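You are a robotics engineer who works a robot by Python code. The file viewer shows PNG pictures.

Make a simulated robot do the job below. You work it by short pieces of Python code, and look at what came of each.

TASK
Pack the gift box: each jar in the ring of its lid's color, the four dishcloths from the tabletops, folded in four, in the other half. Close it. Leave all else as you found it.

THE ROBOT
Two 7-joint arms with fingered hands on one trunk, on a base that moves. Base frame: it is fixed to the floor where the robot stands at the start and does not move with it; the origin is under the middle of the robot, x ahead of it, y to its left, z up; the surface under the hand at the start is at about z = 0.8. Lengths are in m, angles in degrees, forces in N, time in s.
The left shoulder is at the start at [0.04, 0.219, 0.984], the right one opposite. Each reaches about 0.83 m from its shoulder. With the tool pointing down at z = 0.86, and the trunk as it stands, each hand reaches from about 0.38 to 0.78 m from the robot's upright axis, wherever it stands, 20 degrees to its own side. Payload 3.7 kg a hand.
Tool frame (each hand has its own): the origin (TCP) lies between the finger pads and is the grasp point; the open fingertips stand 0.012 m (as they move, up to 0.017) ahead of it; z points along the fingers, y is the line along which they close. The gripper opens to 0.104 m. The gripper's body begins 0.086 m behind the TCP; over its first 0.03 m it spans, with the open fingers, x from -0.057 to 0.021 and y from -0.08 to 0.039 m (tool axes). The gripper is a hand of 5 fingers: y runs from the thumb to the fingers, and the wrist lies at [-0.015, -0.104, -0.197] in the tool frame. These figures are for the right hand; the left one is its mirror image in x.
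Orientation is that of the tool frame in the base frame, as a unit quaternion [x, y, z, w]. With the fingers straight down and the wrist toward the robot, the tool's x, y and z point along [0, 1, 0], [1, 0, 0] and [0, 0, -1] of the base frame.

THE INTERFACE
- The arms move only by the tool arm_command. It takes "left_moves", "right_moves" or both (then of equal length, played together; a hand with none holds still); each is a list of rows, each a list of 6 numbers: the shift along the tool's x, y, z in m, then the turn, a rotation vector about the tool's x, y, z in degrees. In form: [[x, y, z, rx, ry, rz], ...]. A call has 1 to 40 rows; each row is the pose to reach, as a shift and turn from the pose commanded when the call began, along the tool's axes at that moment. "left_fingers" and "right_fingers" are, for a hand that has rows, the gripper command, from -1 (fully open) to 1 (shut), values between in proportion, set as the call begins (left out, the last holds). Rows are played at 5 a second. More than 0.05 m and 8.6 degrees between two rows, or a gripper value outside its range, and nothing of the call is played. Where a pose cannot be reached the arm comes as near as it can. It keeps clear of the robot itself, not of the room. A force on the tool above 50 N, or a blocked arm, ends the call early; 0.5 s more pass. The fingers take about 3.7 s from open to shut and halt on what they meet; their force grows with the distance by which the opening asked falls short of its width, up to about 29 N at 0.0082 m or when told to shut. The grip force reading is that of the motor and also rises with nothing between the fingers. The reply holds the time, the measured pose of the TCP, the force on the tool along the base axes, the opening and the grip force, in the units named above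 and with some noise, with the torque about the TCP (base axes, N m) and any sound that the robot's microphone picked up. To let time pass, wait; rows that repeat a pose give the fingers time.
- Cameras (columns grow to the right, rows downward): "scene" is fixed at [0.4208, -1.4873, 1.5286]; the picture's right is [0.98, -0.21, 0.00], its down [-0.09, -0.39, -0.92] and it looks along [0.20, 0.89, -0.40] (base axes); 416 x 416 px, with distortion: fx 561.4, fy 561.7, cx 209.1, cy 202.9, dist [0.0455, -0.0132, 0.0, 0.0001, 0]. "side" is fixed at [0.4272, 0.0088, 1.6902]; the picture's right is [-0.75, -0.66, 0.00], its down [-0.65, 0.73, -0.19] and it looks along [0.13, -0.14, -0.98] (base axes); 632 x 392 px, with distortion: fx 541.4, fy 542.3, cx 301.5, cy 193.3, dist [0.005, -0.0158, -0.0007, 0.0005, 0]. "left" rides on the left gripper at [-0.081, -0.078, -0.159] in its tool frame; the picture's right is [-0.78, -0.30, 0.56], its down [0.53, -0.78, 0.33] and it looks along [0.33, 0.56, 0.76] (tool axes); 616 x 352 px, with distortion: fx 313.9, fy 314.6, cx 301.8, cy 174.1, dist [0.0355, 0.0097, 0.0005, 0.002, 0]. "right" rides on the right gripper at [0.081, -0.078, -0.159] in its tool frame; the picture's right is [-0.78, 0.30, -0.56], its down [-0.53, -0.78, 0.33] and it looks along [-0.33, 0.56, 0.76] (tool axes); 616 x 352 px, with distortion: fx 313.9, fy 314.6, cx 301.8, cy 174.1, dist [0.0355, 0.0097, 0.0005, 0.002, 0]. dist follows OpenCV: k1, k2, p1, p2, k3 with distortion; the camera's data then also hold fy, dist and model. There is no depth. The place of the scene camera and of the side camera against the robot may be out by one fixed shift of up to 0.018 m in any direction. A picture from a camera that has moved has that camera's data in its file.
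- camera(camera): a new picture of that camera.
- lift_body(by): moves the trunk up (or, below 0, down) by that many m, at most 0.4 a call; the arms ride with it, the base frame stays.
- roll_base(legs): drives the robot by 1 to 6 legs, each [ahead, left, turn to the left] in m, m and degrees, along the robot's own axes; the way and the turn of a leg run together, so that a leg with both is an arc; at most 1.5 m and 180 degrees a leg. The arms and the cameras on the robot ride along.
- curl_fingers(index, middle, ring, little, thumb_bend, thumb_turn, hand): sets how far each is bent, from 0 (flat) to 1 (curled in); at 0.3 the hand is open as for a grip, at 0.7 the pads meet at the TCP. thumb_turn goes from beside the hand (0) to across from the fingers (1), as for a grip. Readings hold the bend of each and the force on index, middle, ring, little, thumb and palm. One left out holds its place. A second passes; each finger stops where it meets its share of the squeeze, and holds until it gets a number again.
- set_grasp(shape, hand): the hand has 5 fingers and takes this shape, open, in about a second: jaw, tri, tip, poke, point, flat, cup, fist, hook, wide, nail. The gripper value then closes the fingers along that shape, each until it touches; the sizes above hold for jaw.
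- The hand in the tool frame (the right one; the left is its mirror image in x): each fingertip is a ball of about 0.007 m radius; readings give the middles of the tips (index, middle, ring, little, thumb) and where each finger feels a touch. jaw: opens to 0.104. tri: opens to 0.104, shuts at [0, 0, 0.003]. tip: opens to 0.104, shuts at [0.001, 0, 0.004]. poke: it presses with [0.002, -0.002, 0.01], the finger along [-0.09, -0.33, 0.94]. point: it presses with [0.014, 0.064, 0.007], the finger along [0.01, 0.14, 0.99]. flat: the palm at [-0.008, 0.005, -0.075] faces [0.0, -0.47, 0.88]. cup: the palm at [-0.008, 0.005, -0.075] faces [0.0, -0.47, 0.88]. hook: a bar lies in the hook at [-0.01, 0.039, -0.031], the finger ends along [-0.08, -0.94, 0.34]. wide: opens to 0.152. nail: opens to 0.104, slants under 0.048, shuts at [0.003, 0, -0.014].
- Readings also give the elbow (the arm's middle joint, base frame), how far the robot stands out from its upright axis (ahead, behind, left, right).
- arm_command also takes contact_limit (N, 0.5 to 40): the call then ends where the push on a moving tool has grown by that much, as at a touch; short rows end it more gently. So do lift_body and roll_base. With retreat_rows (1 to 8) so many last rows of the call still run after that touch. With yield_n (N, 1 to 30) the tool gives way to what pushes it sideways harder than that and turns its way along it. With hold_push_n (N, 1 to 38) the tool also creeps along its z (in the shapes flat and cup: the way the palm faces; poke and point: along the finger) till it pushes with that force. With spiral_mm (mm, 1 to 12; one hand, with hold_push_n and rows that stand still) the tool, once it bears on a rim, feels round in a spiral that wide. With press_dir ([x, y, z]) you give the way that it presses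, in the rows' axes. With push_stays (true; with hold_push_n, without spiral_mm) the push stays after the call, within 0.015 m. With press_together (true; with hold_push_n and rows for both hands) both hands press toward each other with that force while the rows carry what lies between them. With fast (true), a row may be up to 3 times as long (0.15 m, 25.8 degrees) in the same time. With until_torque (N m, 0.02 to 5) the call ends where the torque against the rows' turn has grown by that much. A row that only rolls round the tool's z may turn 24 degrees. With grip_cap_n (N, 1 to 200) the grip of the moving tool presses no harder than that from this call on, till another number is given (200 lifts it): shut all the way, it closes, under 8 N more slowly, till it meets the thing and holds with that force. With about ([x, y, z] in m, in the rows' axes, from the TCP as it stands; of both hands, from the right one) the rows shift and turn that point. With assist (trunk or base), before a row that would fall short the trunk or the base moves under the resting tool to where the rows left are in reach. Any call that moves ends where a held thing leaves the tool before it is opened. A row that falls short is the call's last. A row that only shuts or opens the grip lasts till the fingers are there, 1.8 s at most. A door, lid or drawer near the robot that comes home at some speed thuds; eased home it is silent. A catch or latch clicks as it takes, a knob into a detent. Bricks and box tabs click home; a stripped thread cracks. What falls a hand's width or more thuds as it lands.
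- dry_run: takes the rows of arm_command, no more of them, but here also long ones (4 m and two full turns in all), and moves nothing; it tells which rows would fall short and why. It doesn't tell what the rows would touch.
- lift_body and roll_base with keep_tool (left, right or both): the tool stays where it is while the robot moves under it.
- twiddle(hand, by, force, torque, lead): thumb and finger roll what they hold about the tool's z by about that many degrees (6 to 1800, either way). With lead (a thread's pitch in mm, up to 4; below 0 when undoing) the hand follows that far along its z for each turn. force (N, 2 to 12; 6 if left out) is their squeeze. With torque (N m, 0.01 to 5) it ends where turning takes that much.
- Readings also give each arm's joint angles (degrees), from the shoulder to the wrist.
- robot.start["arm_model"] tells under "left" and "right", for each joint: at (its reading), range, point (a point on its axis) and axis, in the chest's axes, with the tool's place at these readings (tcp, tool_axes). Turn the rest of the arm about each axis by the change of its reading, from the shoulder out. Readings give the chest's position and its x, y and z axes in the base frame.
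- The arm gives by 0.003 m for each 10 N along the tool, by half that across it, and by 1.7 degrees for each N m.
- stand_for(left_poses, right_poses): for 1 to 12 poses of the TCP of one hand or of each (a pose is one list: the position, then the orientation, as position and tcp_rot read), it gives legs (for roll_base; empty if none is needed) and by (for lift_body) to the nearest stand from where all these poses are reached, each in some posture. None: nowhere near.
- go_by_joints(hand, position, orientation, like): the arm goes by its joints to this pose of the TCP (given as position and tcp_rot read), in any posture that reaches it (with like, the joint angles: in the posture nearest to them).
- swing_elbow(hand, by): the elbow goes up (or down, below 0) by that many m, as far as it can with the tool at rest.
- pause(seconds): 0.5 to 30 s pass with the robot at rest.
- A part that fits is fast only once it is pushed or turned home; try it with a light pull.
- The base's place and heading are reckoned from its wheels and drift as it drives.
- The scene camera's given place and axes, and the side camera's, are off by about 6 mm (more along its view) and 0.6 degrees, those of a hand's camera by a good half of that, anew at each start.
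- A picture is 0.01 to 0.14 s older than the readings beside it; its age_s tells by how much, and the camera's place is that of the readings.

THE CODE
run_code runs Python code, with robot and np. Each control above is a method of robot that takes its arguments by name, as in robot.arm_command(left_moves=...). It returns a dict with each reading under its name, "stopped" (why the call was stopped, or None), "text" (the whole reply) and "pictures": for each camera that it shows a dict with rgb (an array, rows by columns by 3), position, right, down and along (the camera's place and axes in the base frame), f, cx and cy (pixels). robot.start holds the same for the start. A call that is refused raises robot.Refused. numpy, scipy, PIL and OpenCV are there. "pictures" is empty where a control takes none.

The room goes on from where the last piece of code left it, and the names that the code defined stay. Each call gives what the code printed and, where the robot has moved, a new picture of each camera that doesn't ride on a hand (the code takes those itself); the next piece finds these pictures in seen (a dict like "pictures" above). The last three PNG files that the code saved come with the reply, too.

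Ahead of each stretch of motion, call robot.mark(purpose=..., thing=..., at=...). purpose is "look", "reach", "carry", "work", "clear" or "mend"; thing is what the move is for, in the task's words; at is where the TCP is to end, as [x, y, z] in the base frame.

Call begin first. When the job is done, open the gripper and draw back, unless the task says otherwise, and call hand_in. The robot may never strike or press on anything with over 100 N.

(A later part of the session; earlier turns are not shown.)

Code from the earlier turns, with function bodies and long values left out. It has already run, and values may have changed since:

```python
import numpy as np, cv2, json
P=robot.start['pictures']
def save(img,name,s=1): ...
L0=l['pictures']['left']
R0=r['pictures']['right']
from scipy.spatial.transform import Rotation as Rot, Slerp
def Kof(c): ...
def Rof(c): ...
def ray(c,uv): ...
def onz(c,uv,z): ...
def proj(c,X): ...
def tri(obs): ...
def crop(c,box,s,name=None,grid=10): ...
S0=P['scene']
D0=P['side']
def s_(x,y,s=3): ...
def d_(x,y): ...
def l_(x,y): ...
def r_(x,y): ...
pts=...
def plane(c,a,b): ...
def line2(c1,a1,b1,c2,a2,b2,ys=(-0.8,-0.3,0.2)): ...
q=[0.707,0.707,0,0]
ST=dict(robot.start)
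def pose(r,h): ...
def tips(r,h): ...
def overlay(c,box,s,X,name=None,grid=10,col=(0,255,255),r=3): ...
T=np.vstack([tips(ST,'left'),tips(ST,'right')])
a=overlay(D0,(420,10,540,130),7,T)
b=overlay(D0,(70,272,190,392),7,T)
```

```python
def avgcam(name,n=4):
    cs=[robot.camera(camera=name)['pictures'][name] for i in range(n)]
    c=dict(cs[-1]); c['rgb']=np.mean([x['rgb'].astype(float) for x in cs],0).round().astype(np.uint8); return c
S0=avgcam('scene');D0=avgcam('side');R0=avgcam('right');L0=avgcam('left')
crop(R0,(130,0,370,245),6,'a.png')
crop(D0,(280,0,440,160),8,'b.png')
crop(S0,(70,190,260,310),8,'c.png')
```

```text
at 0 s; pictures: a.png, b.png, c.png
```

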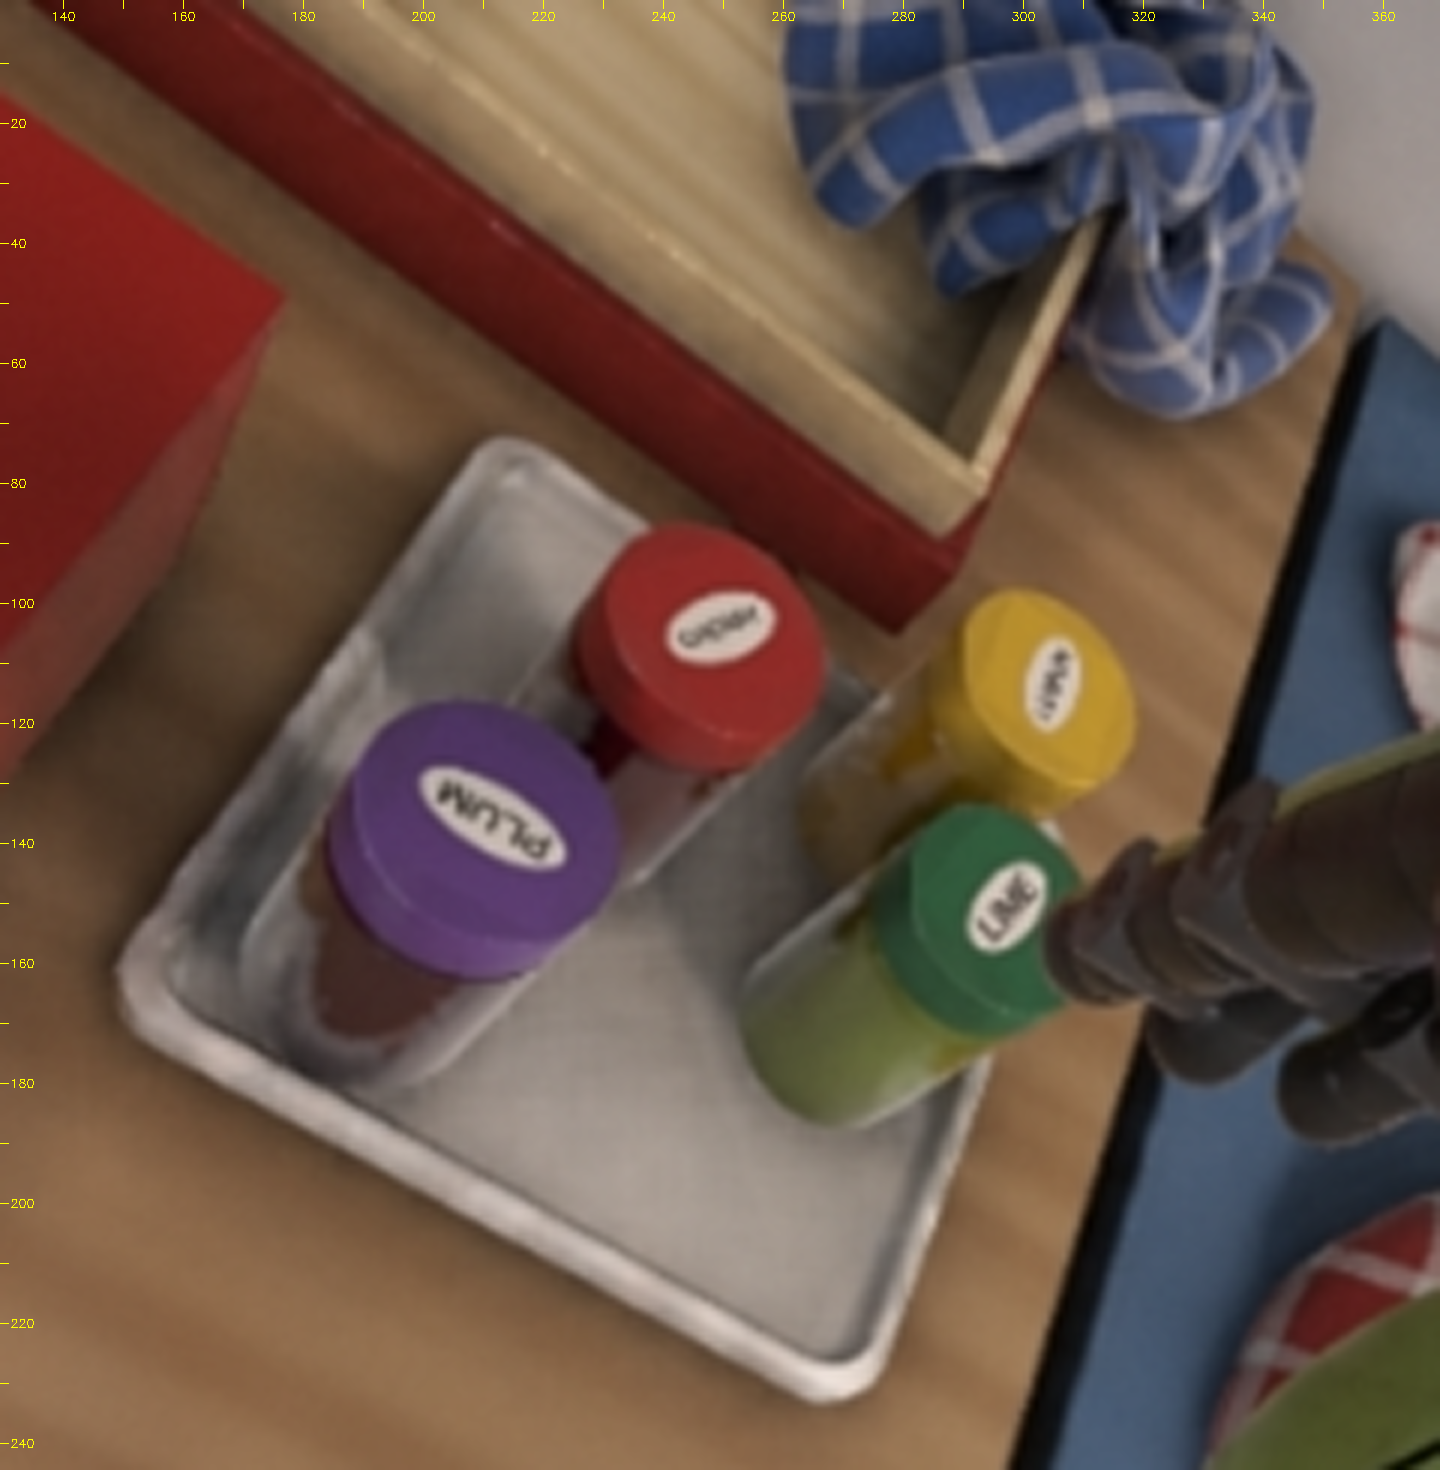

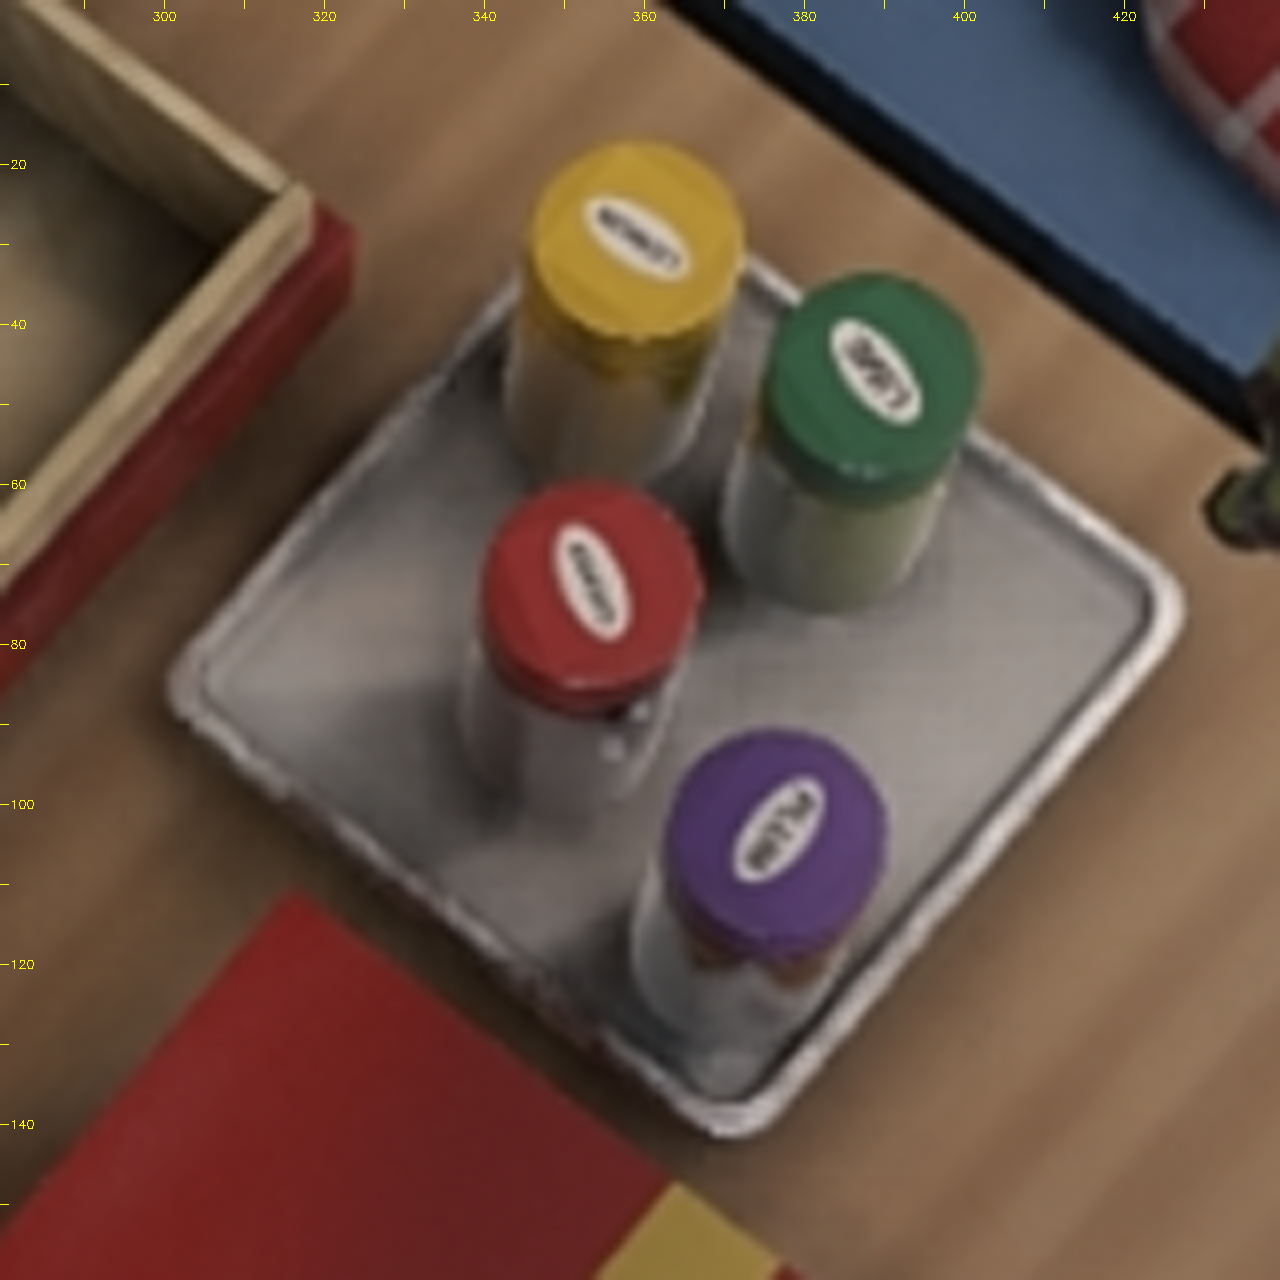

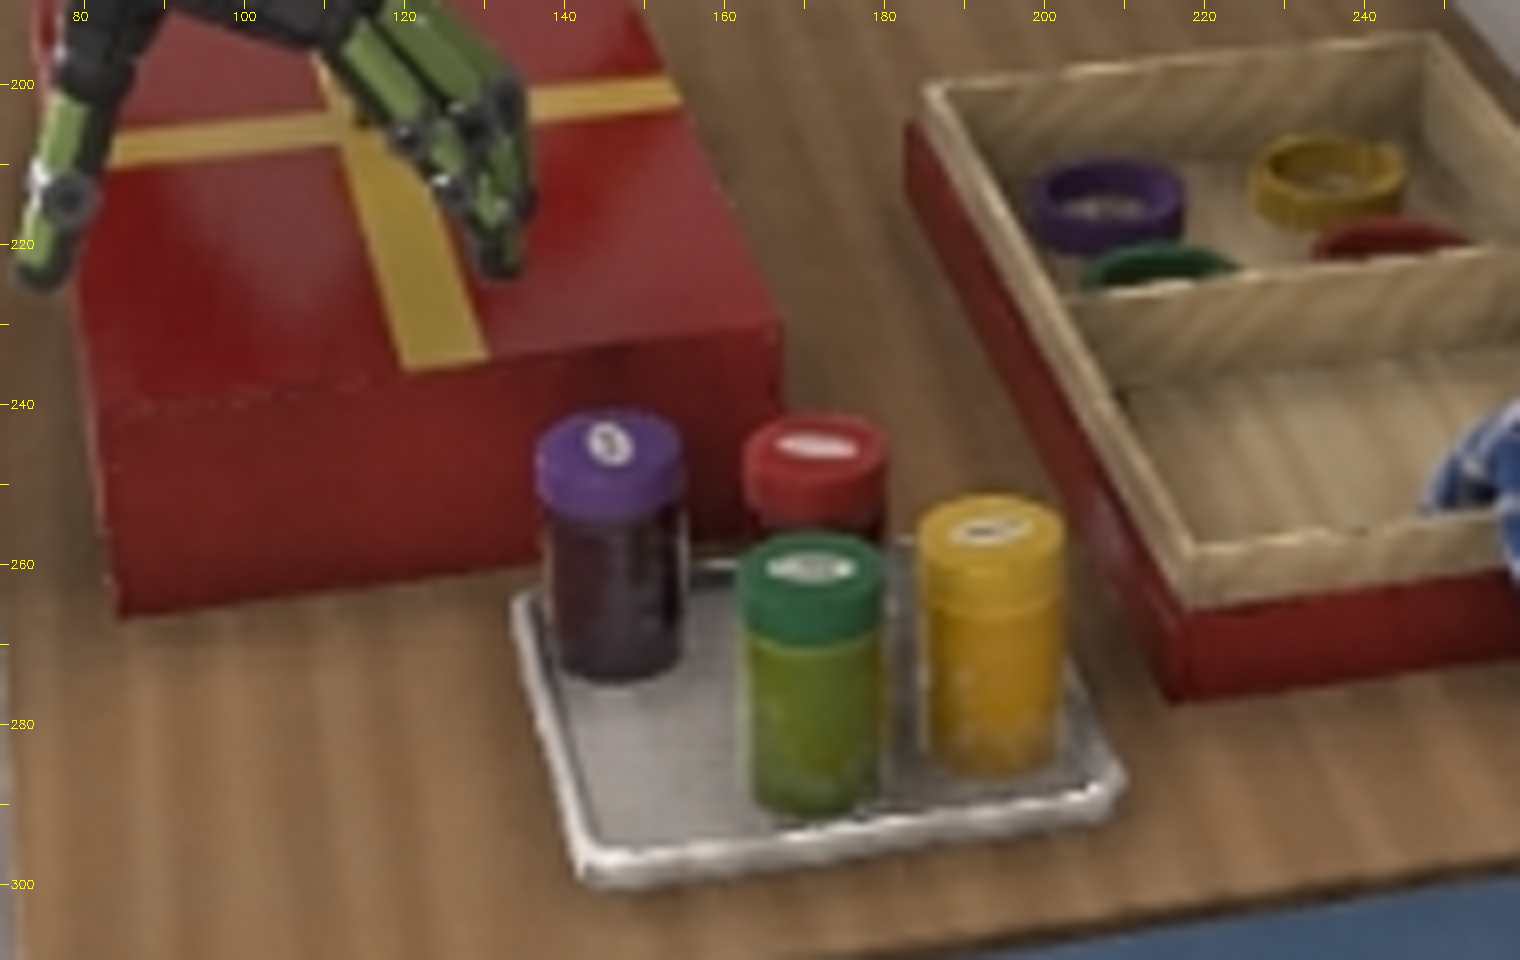

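```python
from scipy.optimize import least_squares
def px(box,s): return lambda x,y:(box[0]+(x+.5)/s-.5,box[1]+(y+.5)/s-.5)
ra=px((130,0),6);db=px((280,0),8);sc=px((70,190),8);d4=px((80,0),4);s9=px((60,110),9);d7=px((420,10),7)
OBS={ # name: list of (camkey, picture, uv, sigma)
'P':[('right',R0,ra(492,817),.5),('side',D0,db(778,830),.4),('scene',S0,sc(611,443),.4)],
'R':[('right',R0,ra(720,627),.5),('side',D0,db(593,582),.4),('scene',S0,sc(816,446),.4)],
'G':[('right',R0,ra(1007,907),.5),('side',D0,db(876,371),.4),('scene',S0,sc(810,568),.4)],
'Y':[('right',R0,ra(1053,683),.5),('side',D0,db(637,238),.4),('scene',S0,sc(991,530),.4)],
'lidFR':[('right',R0,ra(288,294),.7),('side',D0,db(296,886),.7),('scene',S0,sc(780,319),.7)],
'lidNR':[('right',R0,r_(15,1212),1.5),('side',D0,d4(1391,784),.7),('scene',S0,sc(97,412),1.5)],
'lidFL':[('left',L0,l_(709,404),.7),('side',D0,d_(376,723),.7),('scene',S0,s9(752,608),.7)],
'ribR1':[('right',R0,r_(248,936),.7),('side',D0,db(675,1181),.7),('scene',S0,sc(490,358),.7)],
'ribR2':[('right',R0,r_(210,982),.7),('side',D0,d4(1191,631),.7),('scene',S0,sc(407,371),.7)],
'ribF1':[('left',L0,l_(1205,80),.8),('side',D0,d_(560,506),.7),('scene',S0,sc(667,76),.7)],
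'boxNR':[('right',R0,ra(987,490),1),('side',D0,db(300,180),1),('scene',S0,sc(1186,556),1)],
'boxNL':[('left',L0,l_(903,55),1),('side',D0,d4(368,746),1),('scene',S0,sc(922,88),1)],
'boxNRb':[('right',R0,ra(897,636),.7),('scene',S0,sc(1175,704),.7)],
'boxNLb':[('left',L0,l_(921,140),.7),('side',D0,d4(401,799),.7),('scene',S0,sc(905,186),1.5)],
'boxFL':[('side',D0,d4(48,476),1.5),('scene',S0,sc(1432,33),1)],
'ringP':[('side',D0,d4(369,587),.5),('scene',S0,sc(1110,192),.7)],
'ringY':[('side',D0,d4(219,461),.5),('scene',S0,sc(1329,167),.7)],
'matFar':[('right',R0,ra(1385,318),1),('scene',S0,s_(1003,866),1)],
}
TL=tips(ST,'left');TR=tips(ST,'right')
KNOWN=[('scene',S0,s9(467,450),TL[4],1.3),('scene',S0,s9(820,431),TL[0],1.3),('scene',S0,s9(135,1016),TR[4],1.5),('scene',S0,s9(655,1008),TR[2],1.8),
('side',D0,d7(106,378),TR[0],2),('side',D0,d7(615,742),TR[4],2.5),('side',D0,px((70,272),7)(1207-840,178),TL[0],2.5)]
CK=['scene','side','left','right']
def corr(c,key,cal):
    c=dict(c);R=Rof(c);u,_,vt=np.linalg.svd(R);R=u@vt
    dp,dr=cal[key]
    if key in('left','right'): dp=R.T@dp
    R=Rot.from_rotvec(dr).as_matrix()@R
    c['position']=np.array(c['position'])+dp;c['right'],c['down'],c['along']=R;return c
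def runBA(OBS,KNOWN,extra=None,verbose=True):
    names=list(OBS);X0=np.array([tri([(c,uv) for k,c,uv,s in OBS[n]])[0] for n in names])
    def unpack(v):
        cal={k:(v[3+6*i:6+6*i]+(v[:3] if i<2 else 0),v[6+6*i:9+6*i]) for i,k in enumerate(CK)}
        return cal,dict(zip(names,v[27:].reshape(-1,3)))
    def f(v):
        cal,X=unpack(v);r=list(v[:3]/0.011)
        for i,k in enumerate(CK):
            r+=list(v[3+6*i:6+6*i]/(0.005 if i<2 else 0.003));r+=list(v[6+6*i:9+6*i]/np.radians(0.5 if i<2 else 0.35))
        cache={}
        def cc(c,k):
            if id(c) not in cache: cache[id(c)]=corr(c,k,cal)
            return cache[id(c)]
        for n in names:
            for k,c,uv,s in OBS[n]: r+=list((proj(cc(c,k),X[n])[0]-uv)/s)
        for k,c,uv,Xk,s in KNOWN: r+=list((proj(cc(c,k),Xk)[0]-uv)/s)
        if extra: r+=extra(X)
        return np.array(r)
    sol=least_squares(f,np.r_[np.zeros(27),X0.ravel()],x_scale=0.01,loss='soft_l1',f_scale=2)
    cal,X=unpack(sol.x)
    if verbose:
        print('cost',sol.cost,len(sol.fun))
        for k in CK: print(k,cal[k][0],np.degrees(cal[k][1]))
        for n in names: print(n,X[n],[np.round(proj(corr(c,k,cal),X[n])[0]-uv,1).tolist() for k,c,uv,s in OBS[n]])
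        print([np.round(proj(corr(c,k,cal),Xk)[0]-uv,1).tolist() for k,c,uv,Xk,s in KNOWN])
    return cal,X
def extra(X):
    r=[]
    for g in (['P','R','G','Y'],['lidFR','lidNR','lidFL','ribR1','ribR2','ribF1'],['boxNR','boxNL','boxFL'],['ringP','ringY'],['boxNRb','boxNLb']):
        z=np.array([X[n][2] for n in g]);r+=list((z-z.mean())/0.0005)
    return r
CAL,XW=runBA(OBS,KNOWN,extra)
```

```text
cost 19.496864068355727 156
scene [ 0.0122 -0.     -0.0057] [ 0.3731 -0.2974 -0.2759]
side [ 0.0111  0.004  -0.0045] [ 0.3274  0.0455 -0.0112]
left [ 0.0019 -0.002   0.0019] [-0.1356  0.0571 -0.0038]
right [ 0.0008 -0.0005  0.0021] [-0.435  -0.0395  0.3325]
P [ 0.5474 -0.2873  0.876 ] [[0.1, 0.0], [-0.2, 0.1], [-0.2, 0.1]]
R [ 0.608  -0.3026  0.876 ] [[0.0, 0.1], [-0.0, 0.0], [0.1, -0.1]]
G [ 0.5946 -0.3745  0.876 ] [[-0.1, -0.1], [0.1, -0.0], [0.1, -0.0]]
Y [ 0.6492 -0.3649  0.876 ] [[-0.2, -0.1], [0.2, -0.1], [0.0, 0.0]]
lidFR [ 0.6108 -0.2161  0.8753] [[0.0, 0.2], [-0.2, 0.1], [0.2, 0.1]]
lidNR [ 0.3955 -0.2258  0.8752] [[0.1, 0.5], [-0.4, -0.1], [-0.9, -0.7]]
lidFL [0.5935 0.1607 0.8752] [[0.2, -0.2], [-0.2, 0.5], [0.0, 0.2]]
ribR1 [ 0.5168 -0.2204  0.8751] [[0.0, -0.1], [-0.1, -0.2], [-0.5, -0.1]]
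ribR2 [ 0.4909 -0.2215  0.8751] [[0.0, 0.0], [-0.2, -0.2], [-0.5, -0.4]]
ribF1 [ 0.6012 -0.0134  0.8752] [[0.0, 0.2], [-0.1, -0.3], [-0.0, -0.3]]
boxNR [ 0.7169 -0.3419  0.8453] [[-0.1, -0.3], [0.8, 0.7], [1.5, 0.2]]
boxNL [0.7051 0.0222 0.8452] [[0.1, -0.0], [0.3, 0.7], [1.6, -0.4]]
boxNRb [ 0.7074 -0.3493  0.7989] [[0.1, -0.2], [-0.3, 0.3]]
boxNLb [0.6946 0.0289 0.799 ] [[-0.2, -0.0], [0.4, -0.0], [0.2, 0.8]]
boxFL [0.8859 0.0265 0.8452] [[-1.5, -2.4], [-4.2, 0.5]]
ringP [ 0.7614 -0.0265  0.8177] [[0.0, 0.0], [0.2, -0.1]]
ringY [ 0.8464 -0.0239  0.8178] [[0.1, 0.1], [0.4, -0.1]]
matFar [ 0.9686 -0.4509  0.7951] [[0.0, -0.1], [-0.1, 0.1]]
[[0.6, 0.2], [-0.5, 0.3], [1.6, 0.5], [-0.1, 1.4], [0.7, -0.3], [-2.0, -2.7], [0.3, 0.9]]
at 0 s; pictures: none, as the robot has not moved
```

```python
def C(c,k): return corr(c,k,CAL)
Dc=C(D0,'side');Sc=C(S0,'scene');Rc=C(R0,'right')
def ortho(c,xr,yr,z,res=0.0005,name=None,grid=0.02):
    # top view: up=+x, left=+y
    xs=np.arange(xr[1],xr[0],-res);ys=np.arange(yr[1],yr[0],-res)
    Xg,Yg=np.meshgrid(xs,ys,indexing='ij');Pw=np.stack([Xg.ravel(),Yg.ravel(),np.full(Xg.size,z)],1)
    Y=(Pw-c['position'])@Rof(c).T
    x=Y[:,0]/Y[:,2];y=Y[:,1]/Y[:,2];k1,k2,p1,p2,k3=c['dist'];r2=x*x+y*y;g=1+k1*r2+k2*r2*r2
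    u=(x*g+2*p1*x*y+p2*(r2+2*x*x))*c['f']+c['cx'];v=(y*g+p1*(r2+2*y*y)+2*p2*x*y)*c['fy']+c['cy']
    bad=(Y[:,2]<0.01)|(r2>2.5);u[bad]=-50
    im=cv2.remap(np.ascontiguousarray(c['rgb']),u.reshape(Xg.shape).astype(np.float32),v.reshape(Xg.shape).astype(np.float32),cv2.INTER_CUBIC)
    if grid:
        for x in np.arange(np.ceil(xr[0]/grid)*grid,xr[1],grid):
            i=int(round((xr[1]-x)/res));cv2.line(im,(0,i),(8,i),(255,255,0),1);cv2.putText(im,'%.2f'%x,(10,i+4),0,0.4,(255,255,0),1)
            for y in np.arange(np.ceil(yr[0]/grid)*grid,yr[1],grid):
                cv2.circle(im,(int(round((yr[1]-y)/res)),i),1,(255,255,0),-1)
        for n,y in enumerate(np.arange(np.ceil(yr[0]/grid)*grid,yr[1],grid)):
            j=int(round((yr[1]-y)/res));cv2.line(im,(j,0),(j,8),(255,255,0),1);cv2.putText(im,'%.2f'%y,(j-20,20+12*(n%2)),0,0.4,(255,255,0),1)
    if name: save(im,name)
    return im
ortho(Dc,(0.68,0.92),(-0.2,0.05),0.818,0.0002,'a.png')
ortho(Dc,(0.37,0.7),(-0.42,0.2),0.876,0.0005,'b.png')
AM=robot.start['arm_model']
def fk(h,q,full=False):
    m=AM[h];R=np.eye(3);t=np.zeros(3);pts=[];ax=[]
    for i in range(7):
        p=np.array(m['point'][i]);a=np.array(m['axis'][i]);a=a/np.linalg.norm(a)
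        pts.append(R@p+t);ax.append(R@a)
        Ri=Rot.from_rotvec(a*np.radians(q[i]-m['at'][i])).as_matrix()
        t=t+R@(p-Ri@p);R=R@Ri
    P_=R@np.array(m['tcp'])+t;Rt=R@np.array(m['tool_axes']).T
    return (P_,Rt,np.array(pts),np.array(ax)) if full else (P_,Rt)
print(fk('right',ST['right_joint angles']))
def down(yaw,pitch=0,roll=0):
    # yaw of tool y from base x; pitch>0: fingers lean forward (along tool y); roll about heading
    R0_=Rot.from_matrix(np.array([[0,1,0],[1,0,0],[0,0,-1]]).T)
    return Rot.from_euler('z',yaw,degrees=True)*Rot.from_euler('x',roll,degrees=True)*Rot.from_euler('y',-pitch,degrees=True)*R0_
def ik(h,p,R,base=(0,0,0),zc=0.984,q0=None):
    Rb=Rot.from_euler('z',base[2],degrees=True)
    pc=Rb.inv().apply(np.array(p)-[base[0],base[1],zc]);Rc_=(Rb.inv()*R).as_matrix()
    rg=np.array(AM[h]['range']);q0=np.array(AM[h]['at'] if q0 is None else q0,float)
    def f(q):
        P_,Rt=fk(h,q);return np.r_[(P_-pc)*1000,np.degrees(Rot.from_matrix(Rt@Rc_.T).as_rotvec())*3,(q-q0)*0.003]
    s=least_squares(f,np.clip(q0,rg[:,0]+3.1,rg[:,1]-3.1),bounds=(rg[:,0]+3,rg[:,1]-3))
    P_,Rt,pts,_=fk(h,s.x,True)
    return s.x.round(0),round(float(np.linalg.norm(s.fun[:6])),1),(Rb.apply(pts[3])+[base[0],base[1],zc]).round(2)
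for base in [(0.15,0.05,0),(0.18,0.05,0),(0.2,0.05,0),(0.2,0.1,0)]:
  for zc in (1.05,1.12):
    print(base,zc)
    for p,yaw in [((0.846,-0.024,0.86),15),((0.846,-0.024,0.95),15),((0.547,-0.287,0.86),0),((0.595,-0.375,0.86),-45),((0.608,-0.30,0.86),30),((0.608,-0.30,0.95),30)]:
        print('  ',p,yaw,*ik('right',p,down(yaw),base,zc))
```

```text
(array([ 0.4495, -0.3509,  0.0033]), array([[ 0.0058,  1.    , -0.0051],
       [ 1.    , -0.0058, -0.0035],
       [-0.0035, -0.0051, -1.    ]]))
(0.15, 0.05, 0) 1.05
   (0.846, -0.024, 0.86) 15 [  78.   10.  -58.   50. -131.   69. -161.] 0.0 [ 0.5  -0.21  0.99]
   (0.846, -0.024, 0.95) 15 [  87.    8.  -56.   46. -127.   76. -164.] 0.0 [ 0.51 -0.2   1.05]
   (0.547, -0.287, 0.86) 0 [  56.   89.  -55.  132. -116.   65. -132.] 0.0 [ 0.21 -0.49  1.05]
   (0.595, -0.375, 0.86) -45 [  52.   76.  -46.  117. -131.   94. -102.] 0.0 [ 0.27 -0.47  1.01]
   (0.608, -0.3, 0.86) 30 [ 138.   77. -144.  114.  -94.   44. -169.] 20.6 [ 0.26 -0.47  1.1 ]
   (0.608, -0.3, 0.95) 30 [ 108.   79.  -92.  112.  -90.   68. -169.] 26.0 [ 0.26 -0.48  1.08]
(0.15, 0.05, 0) 1.12
   (0.846, -0.024, 0.86) 15 [  72.    9.  -59.   48. -133.   62. -161.] 0.0 [ 0.49 -0.2   1.03]
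   (0.846, -0.024, 0.95) 15 [  80.   10.  -57.   50. -130.   71. -162.] 0.0 [ 0.5  -0.21  1.08]
   (0.547, -0.287, 0.86) 0 [  47.   88.  -61.  130. -130.   56. -126.] 0.0 [ 0.22 -0.48  1.11]
   (0.595, -0.375, 0.86) -45 [  44.   75.  -50.  116. -138.   85.  -97.] 0.0 [ 0.26 -0.47  1.06]
   (0.608, -0.3, 0.86) 30 [ 125.   75. -144.  111.  -99.   32. -169.] 14.8 [ 0.27 -0.47  1.16]
   (0.608, -0.3, 0.95) 30 [ 142.   77. -144.  114.  -92.   47. -169.] 22.1 [ 0.25 -0.47  1.18]
(0.18, 0.05, 0) 1.05
   (0.846, -0.024, 0.86) 15 [  75.   15.  -58.   63. -132.   73. -155.] 0.0 [ 0.52 -0.23  0.98]
   (0.846, -0.024, 0.95) 15 [  84.   13.  -56.   60. -128.   81. -157.] 0.0 [ 0.53 -0.22  1.03]
   (0.547, -0.287, 0.86) 0 [  61.   95.  -61.  137. -116.   62. -130.] 0.0 [ 0.21 -0.49  1.06]
   (0.595, -0.375, 0.86) -45 [  53.   82.  -50.  123. -128.   91.  -98.] 0.0 [ 0.27 -0.48  1.03]
   (0.608, -0.3, 0.86) 30 [ 142.   84. -144.  119.  -96.   50. -169.] 19.6 [ 0.26 -0.48  1.08]
   (0.608, -0.3, 0.95) 30 [  87.   83.  -67.  117.  -90.   72. -169.] 23.4 [ 0.28 -0.48  1.06]
(0.18, 0.05, 0) 1.12
   (0.846, -0.024, 0.86) 15 [  68.   15.  -59.   62. -136.   66. -155.] 0.0 [ 0.51 -0.23  1.02]
   (0.846, -0.024, 0.95) 15 [  77.   15.  -57.   63. -131.   75. -155.] 0.0 [ 0.52 -0.23  1.06]
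   (0.547, -0.287, 0.86) 0 [  51.   93.  -68.  136. -132.   53. -122.] 0.0 [ 0.22 -0.49  1.13]
   (0.595, -0.375, 0.86) -45 [  45.   81.  -55.  122. -137.   83.  -92.] 0.0 [ 0.27 -0.48  1.08]
   (0.608, -0.3, 0.86) 30 [ 128.   82. -144.  117. -103.   37. -169.] 14.1 [ 0.27 -0.48  1.14]
   (0.608, -0.3, 0.95) 30 [ 146.   83. -144.  119.  -94.   53. -169.] 20.8 [ 0.26 -0.48  1.15]
(0.2, 0.05, 0) 1.05
   (0.846, -0.024, 0.86) 15 [  73.   18.  -58.   71. -133.   76. -152.] 0.0 [ 0.54 -0.25  0.97]
   (0.846, -0.024, 0.95) 15 [  83.   16.  -56.   67. -128.   84. -154.] 0.0 [ 0.55 -0.24  1.02]
   (0.547, -0.287, 0.86) 0 [  64.   99.  -64.  141. -115.   61. -129.] 0.0 [ 0.21 -0.48  1.07]
   (0.595, -0.375, 0.86) -45 [  55.   87.  -53.  127. -127.   89.  -96.] 0.0 [ 0.27 -0.48  1.04]
   (0.608, -0.3, 0.86) 30 [  -5.  109.   -6.  123.  -90.   34. -169.] 17.4 [ 0.27 -0.47  1.15]
   (0.608, -0.3, 0.95) 30 [  56.   84.  -34.  120.  -90.   76. -169.] 22.1 [ 0.28 -0.48  1.04]
(0.2, 0.05, 0) 1.12
   (0.846, -0.024, 0.86) 15 [  66.   18.  -59.   69. -137.   69. -151.] 0.0 [ 0.52 -0.25  1.01]
   (0.846, -0.024, 0.95) 15 [  75.   17.  -57.   70. -132.   78. -152.] 0.0 [ 0.54 -0.25  1.05]
   (0.547, -0.287, 0.86) 0 [  54.   97.  -72.  139. -134.   52. -120.] 0.0 [ 0.23 -0.49  1.14]
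   (0.595, -0.375, 0.86) -45 [  47.   86.  -59.  126. -137.   81.  -89.] 0.0 [ 0.28 -0.48  1.1 ]
   (0.608, -0.3, 0.86) 30 [ 130.   87. -144.  120. -105.   41. -169.] 14.6 [ 0.27 -0.48  1.13]
   (0.608, -0.3, 0.95) 30 [ 149.   88. -144.  123.  -95.   58. -169.] 20.7 [ 0.26 -0.48  1.13]
(0.2, 0.1, 0) 1.05
   (0.846, -0.024, 0.86) 15 [  71.   24.  -55.   73. -131.   76. -156.] 0.0 [ 0.52 -0.23  0.97]
   (0.846, -0.024, 0.95) 15 [  81.   22.  -53.   70. -126.   84. -157.] 0.0 [ 0.54 -0.22  1.02]
   (0.547, -0.287, 0.86) 0 [  69.  105.  -71.  134. -109.   54. -142.] 0.0 [ 0.18 -0.43  1.08]
   (0.595, -0.375, 0.86) -45 [  59.   93.  -59.  121. -124.   80. -103.] 0.0 [ 0.24 -0.44  1.06]
   (0.608, -0.3, 0.86) 30 [  -2.  119.  -19.  122.  -90.   21. -169.] 34.3 [ 0.26 -0.4   1.2 ]
   (0.608, -0.3, 0.95) 30 [ 163.   89. -144.  118.  -91.   72. -169.] 43.2 [ 0.26 -0.44  1.06]
(0.2, 0.1, 0) 1.12
   (0.846, -0.024, 0.86) 15 [  65.   24.  -57.   72. -134.   68. -155.] 0.0 [ 0.51 -0.23  1.  ]
   (0.846, -0.024, 0.95) 15 [  73.   23.  -55.   73. -129.   78. -156.] 0.0 [ 0.53 -0.23  1.05]
   (0.547, -0.287, 0.86) 0 [  60.  103.  -79.  133. -126.   43. -132.] 0.0 [ 0.2  -0.43  1.15]
   (0.595, -0.375, 0.86) -45 [  51.   91.  -64.  120. -134.   71.  -95.] 0.0 [ 0.25 -0.44  1.12]
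   (0.608, -0.3, 0.86) 30 [ -29.  133.  -21.  110. -139.  -16. -116.] 0.0 [ 0.36 -0.36  1.3 ]
   (0.608, -0.3, 0.95) 30 [   6.  113.  -18.  122.  -90.   32. -169.] 37.4 [ 0.25 -0.41  1.24]
at 0 s; pictures: a.png, b.png
```

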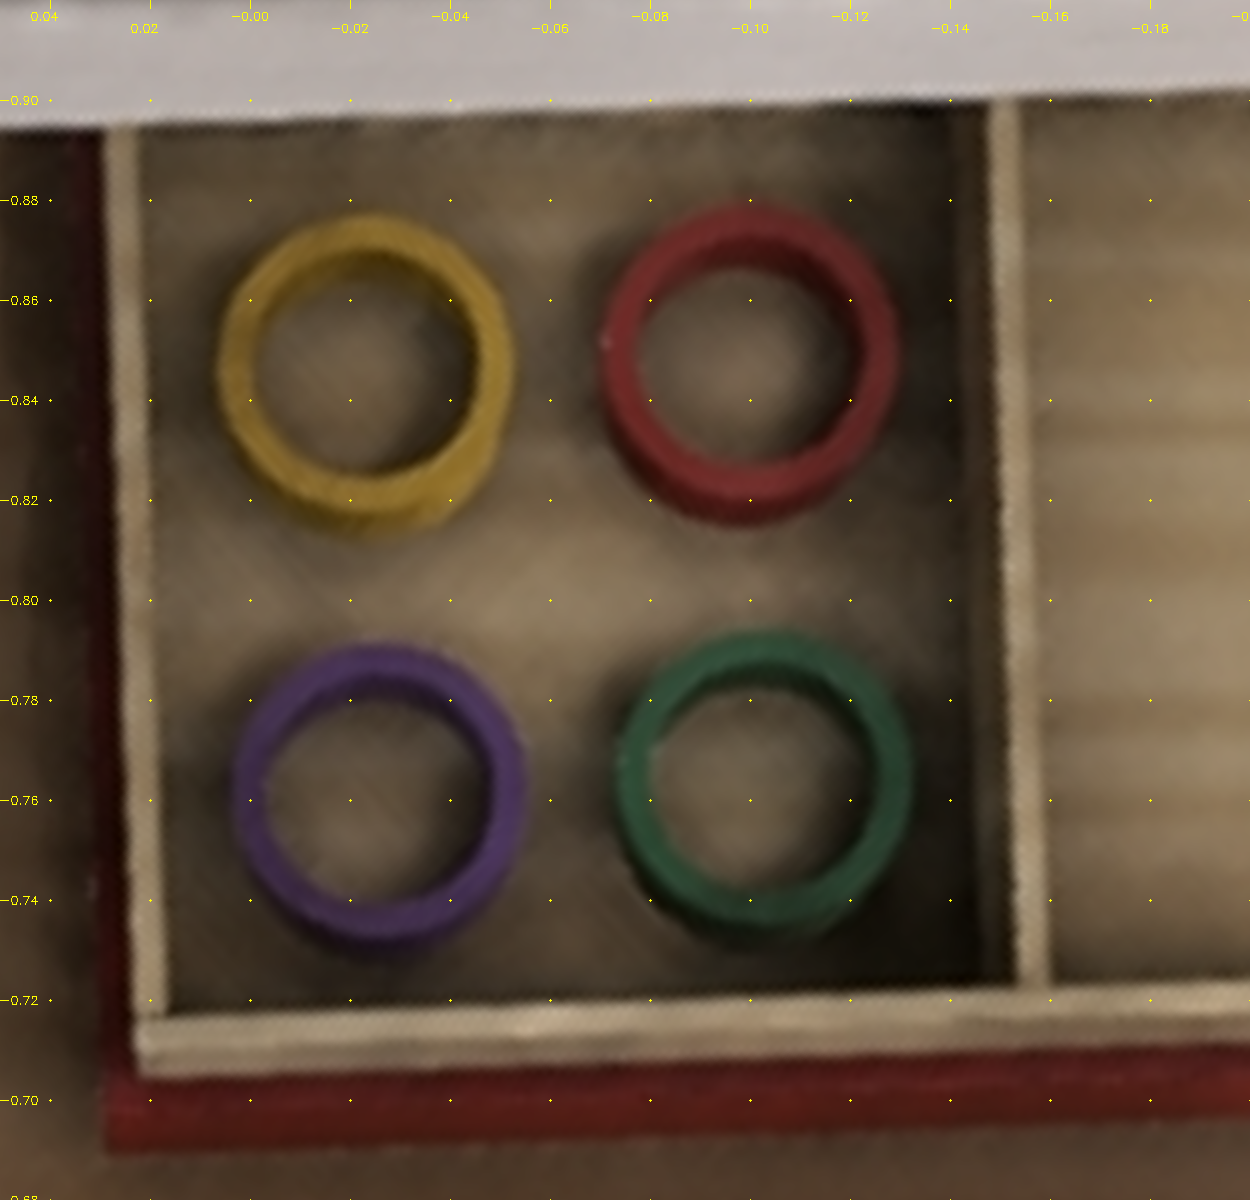

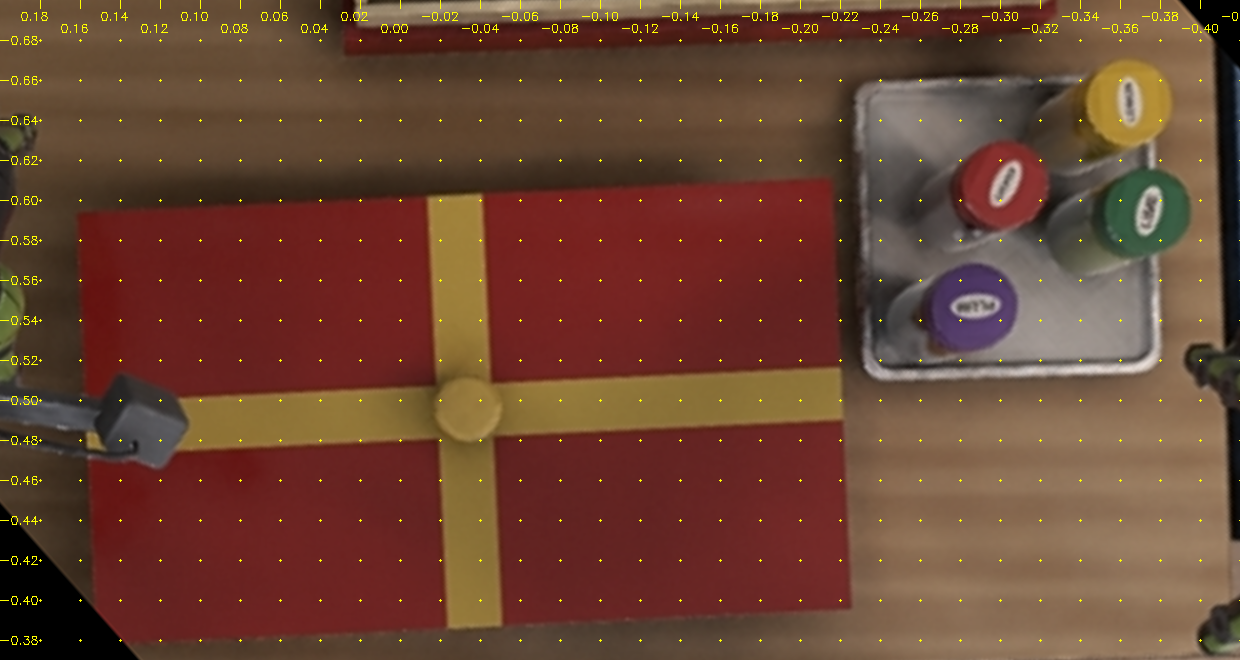

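```python
JAR={k:XW[k].copy() for k in 'PRGY'}
RING={'Y':np.array([0.8472,-0.0232,0.818]),'R':np.array([0.8498,-0.100,0.818]),'P':np.array([0.7616,-0.0258,0.818]),'G':np.array([0.7642,-0.103,0.818])}
def pz(p,z,R): return [float(p[0]),float(p[1]),z]+R.as_quat().tolist()
poses=[pz(JAR['G'],0.865,down(-50)),pz(JAR['Y'],0.865,down(-20)),pz(JAR['R'],0.865,down(-55)),pz(JAR['P'],0.865,down(-10))]+[pz(RING[k],z,down(5)) for k in 'YR' for z in (0.865,0.95)]
print(robot.stand_for(right_poses=poses)['text'])
for x in (0.88,0.92,0.96,1.0):
    print(x,robot.stand_for(right_poses=[pz((x,-0.2),0.9,down(0))],left_poses=[pz((x,0.2),0.9,down(0))])['text'])
for y in (-0.7,-0.9,-1.1):
    print(y,robot.stand_for(right_poses=[pz((0.85,y-0.14),0.82,down(0))],left_poses=[pz((0.85,y+0.14),0.82,down(0))])['text'])
for base in [(0.15,0.0,0),(0.17,0.0,0)]:
  for zc in (1.05,1.1):
    print(base,zc)
    for p in poses: print('  ',np.round(p[:3],3),*ik('right',p[:3],Rot.from_quat(p[3:]),base,zc))
overlay(Dc,(300,200,632,392),4,[[x,y,z] for x in (0.05,0.1,0.15,0.2) for y in(-0.1,0,0.1) for z in (0.8,)],'a.png')
```

```text
legs: [[0.15, 0.075, 0.0], [0.0, 0.0, 30.0]]
by: 0.0
0.88 legs: None
by: None
0.92 legs: None
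by: None
0.96 legs: None
by: None
1.0 legs: None
by: None
-0.7 legs: [[0.225, -0.75, 0.0]]
by: 0.0
-0.9 legs: [[0.225, -0.9, 0.0]]
by: 0.0
-1.1 legs: [[0.225, -1.05, 0.0]]
by: 0.0
(0.15, 0.0, 0) 1.05
   [ 0.595 -0.375  0.865] [  54.   65.  -44.  120. -136.  109.  -94.] 0.0 [ 0.32 -0.5   0.98]
   [ 0.649 -0.365  0.865] [  54.   66.  -43.  111. -130.   86. -125.] 0.0 [ 0.31 -0.5   0.98]
   [ 0.608 -0.303  0.865] [  80.   56.  -76.  118. -128.  112.  -73.] 0.0 [ 0.38 -0.47  1.02]
   [ 0.547 -0.287  0.865] [  51.   73.  -44.  137. -125.   88. -114.] 0.0 [ 0.28 -0.52  1.  ]
   [ 0.847 -0.023  0.865] [  81.    1.  -61.   43. -137.   71. -147.] 0.0 [ 0.5  -0.21  1.01]
   [ 0.847 -0.023  0.95 ] [  90.   -1.  -59.   38. -133.   76. -150.] 0.0 [ 0.51 -0.19  1.06]
   [ 0.85  -0.1    0.865] [  78.   12.  -59.   52. -135.   72. -151.] 0.0 [ 0.5  -0.27  1.  ]
   [ 0.85 -0.1   0.95] [  87.   10.  -57.   47. -131.   78. -154.] 0.0 [ 0.5  -0.26  1.05]
(0.15, 0.0, 0) 1.1
   [ 0.595 -0.375  0.865] [  47.   65.  -46.  120. -141.  103.  -91.] 0.0 [ 0.3  -0.5   1.01]
   [ 0.649 -0.365  0.865] [  48.   66.  -45.  111. -134.   80. -123.] 0.0 [ 0.3  -0.5   1.02]
   [ 0.608 -0.303  0.865] [  63.   54.  -65.  118. -139.  112.  -76.] 0.0 [ 0.37 -0.46  1.02]
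   [ 0.547 -0.287  0.865] [  44.   74.  -49.  136. -135.   81. -112.] 0.0 [ 0.27 -0.52  1.04]
   [ 0.847 -0.023  0.865] [  76.    1.  -62.   43. -140.   66. -146.] 0.0 [ 0.5  -0.21  1.03]
   [ 0.847 -0.023  0.95 ] [  84.    0.  -60.   42. -136.   73. -148.] 0.0 [ 0.51 -0.2   1.08]
   [ 0.85  -0.1    0.865] [  74.   12.  -59.   51. -137.   67. -150.] 0.0 [ 0.49 -0.27  1.02]
   [ 0.85 -0.1   0.95] [  82.   11.  -58.   51. -134.   75. -152.] 0.0 [ 0.5  -0.26  1.07]
(0.17, 0.0, 0) 1.05
   [ 0.595 -0.375  0.865] [  52.   68.  -44.  125. -134.  109.  -92.] 0.0 [ 0.32 -0.51  0.98]
   [ 0.649 -0.365  0.865] [  53.   69.  -43.  115. -128.   86. -123.] 0.0 [ 0.32 -0.51  0.99]
   [ 0.608 -0.303  0.865] [  82.   58.  -79.  123. -125.  112.  -70.] 0.0 [ 0.39 -0.48  1.03]
   [ 0.547 -0.287  0.865] [  52.   77.  -46.  141. -124.   87. -112.] 0.0 [ 0.28 -0.52  1.01]
   [ 0.847 -0.023  0.865] [  79.    5.  -61.   54. -139.   75. -142.] 0.0 [ 0.52 -0.23  1.  ]
   [ 0.847 -0.023  0.95 ] [  88.    3.  -59.   49. -134.   81. -146.] 0.0 [ 0.53 -0.22  1.05]
   [ 0.85  -0.1    0.865] [  76.   15.  -58.   61. -136.   75. -147.] 0.0 [ 0.51 -0.28  0.99]
   [ 0.85 -0.1   0.95] [  85.   13.  -57.   57. -132.   82. -150.] 0.0 [ 0.52 -0.27  1.04]
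(0.17, 0.0, 0) 1.1
   [ 0.595 -0.375  0.865] [  46.   69.  -47.  124. -139.  102.  -88.] 0.0 [ 0.31 -0.51  1.02]
   [ 0.649 -0.365  0.865] [  46.   70.  -46.  115. -133.   79. -120.] 0.0 [ 0.31 -0.51  1.03]
   [ 0.608 -0.303  0.865] [  65.   57.  -69.  122. -136.  112.  -72.] 0.0 [ 0.38 -0.47  1.03]
   [ 0.547 -0.287  0.865] [  45.   78.  -51.  140. -135.   80. -109.] 0.0 [ 0.28 -0.53  1.05]
   [ 0.847 -0.023  0.865] [  74.    5.  -63.   53. -141.   70. -141.] 0.0 [ 0.52 -0.23  1.02]
   [ 0.847 -0.023  0.95 ] [  82.    4.  -61.   53. -137.   77. -143.] 0.0 [ 0.52 -0.22  1.07]
   [ 0.85  -0.1    0.865] [  71.   15.  -59.   60. -139.   70. -146.] 0.0 [ 0.51 -0.28  1.01]
   [ 0.85 -0.1   0.95] [  80.   15.  -58.   60. -134.   78. -148.] 0.0 [ 0.52 -0.28  1.06]
at 0 s; pictures: scene, side, a.png
```

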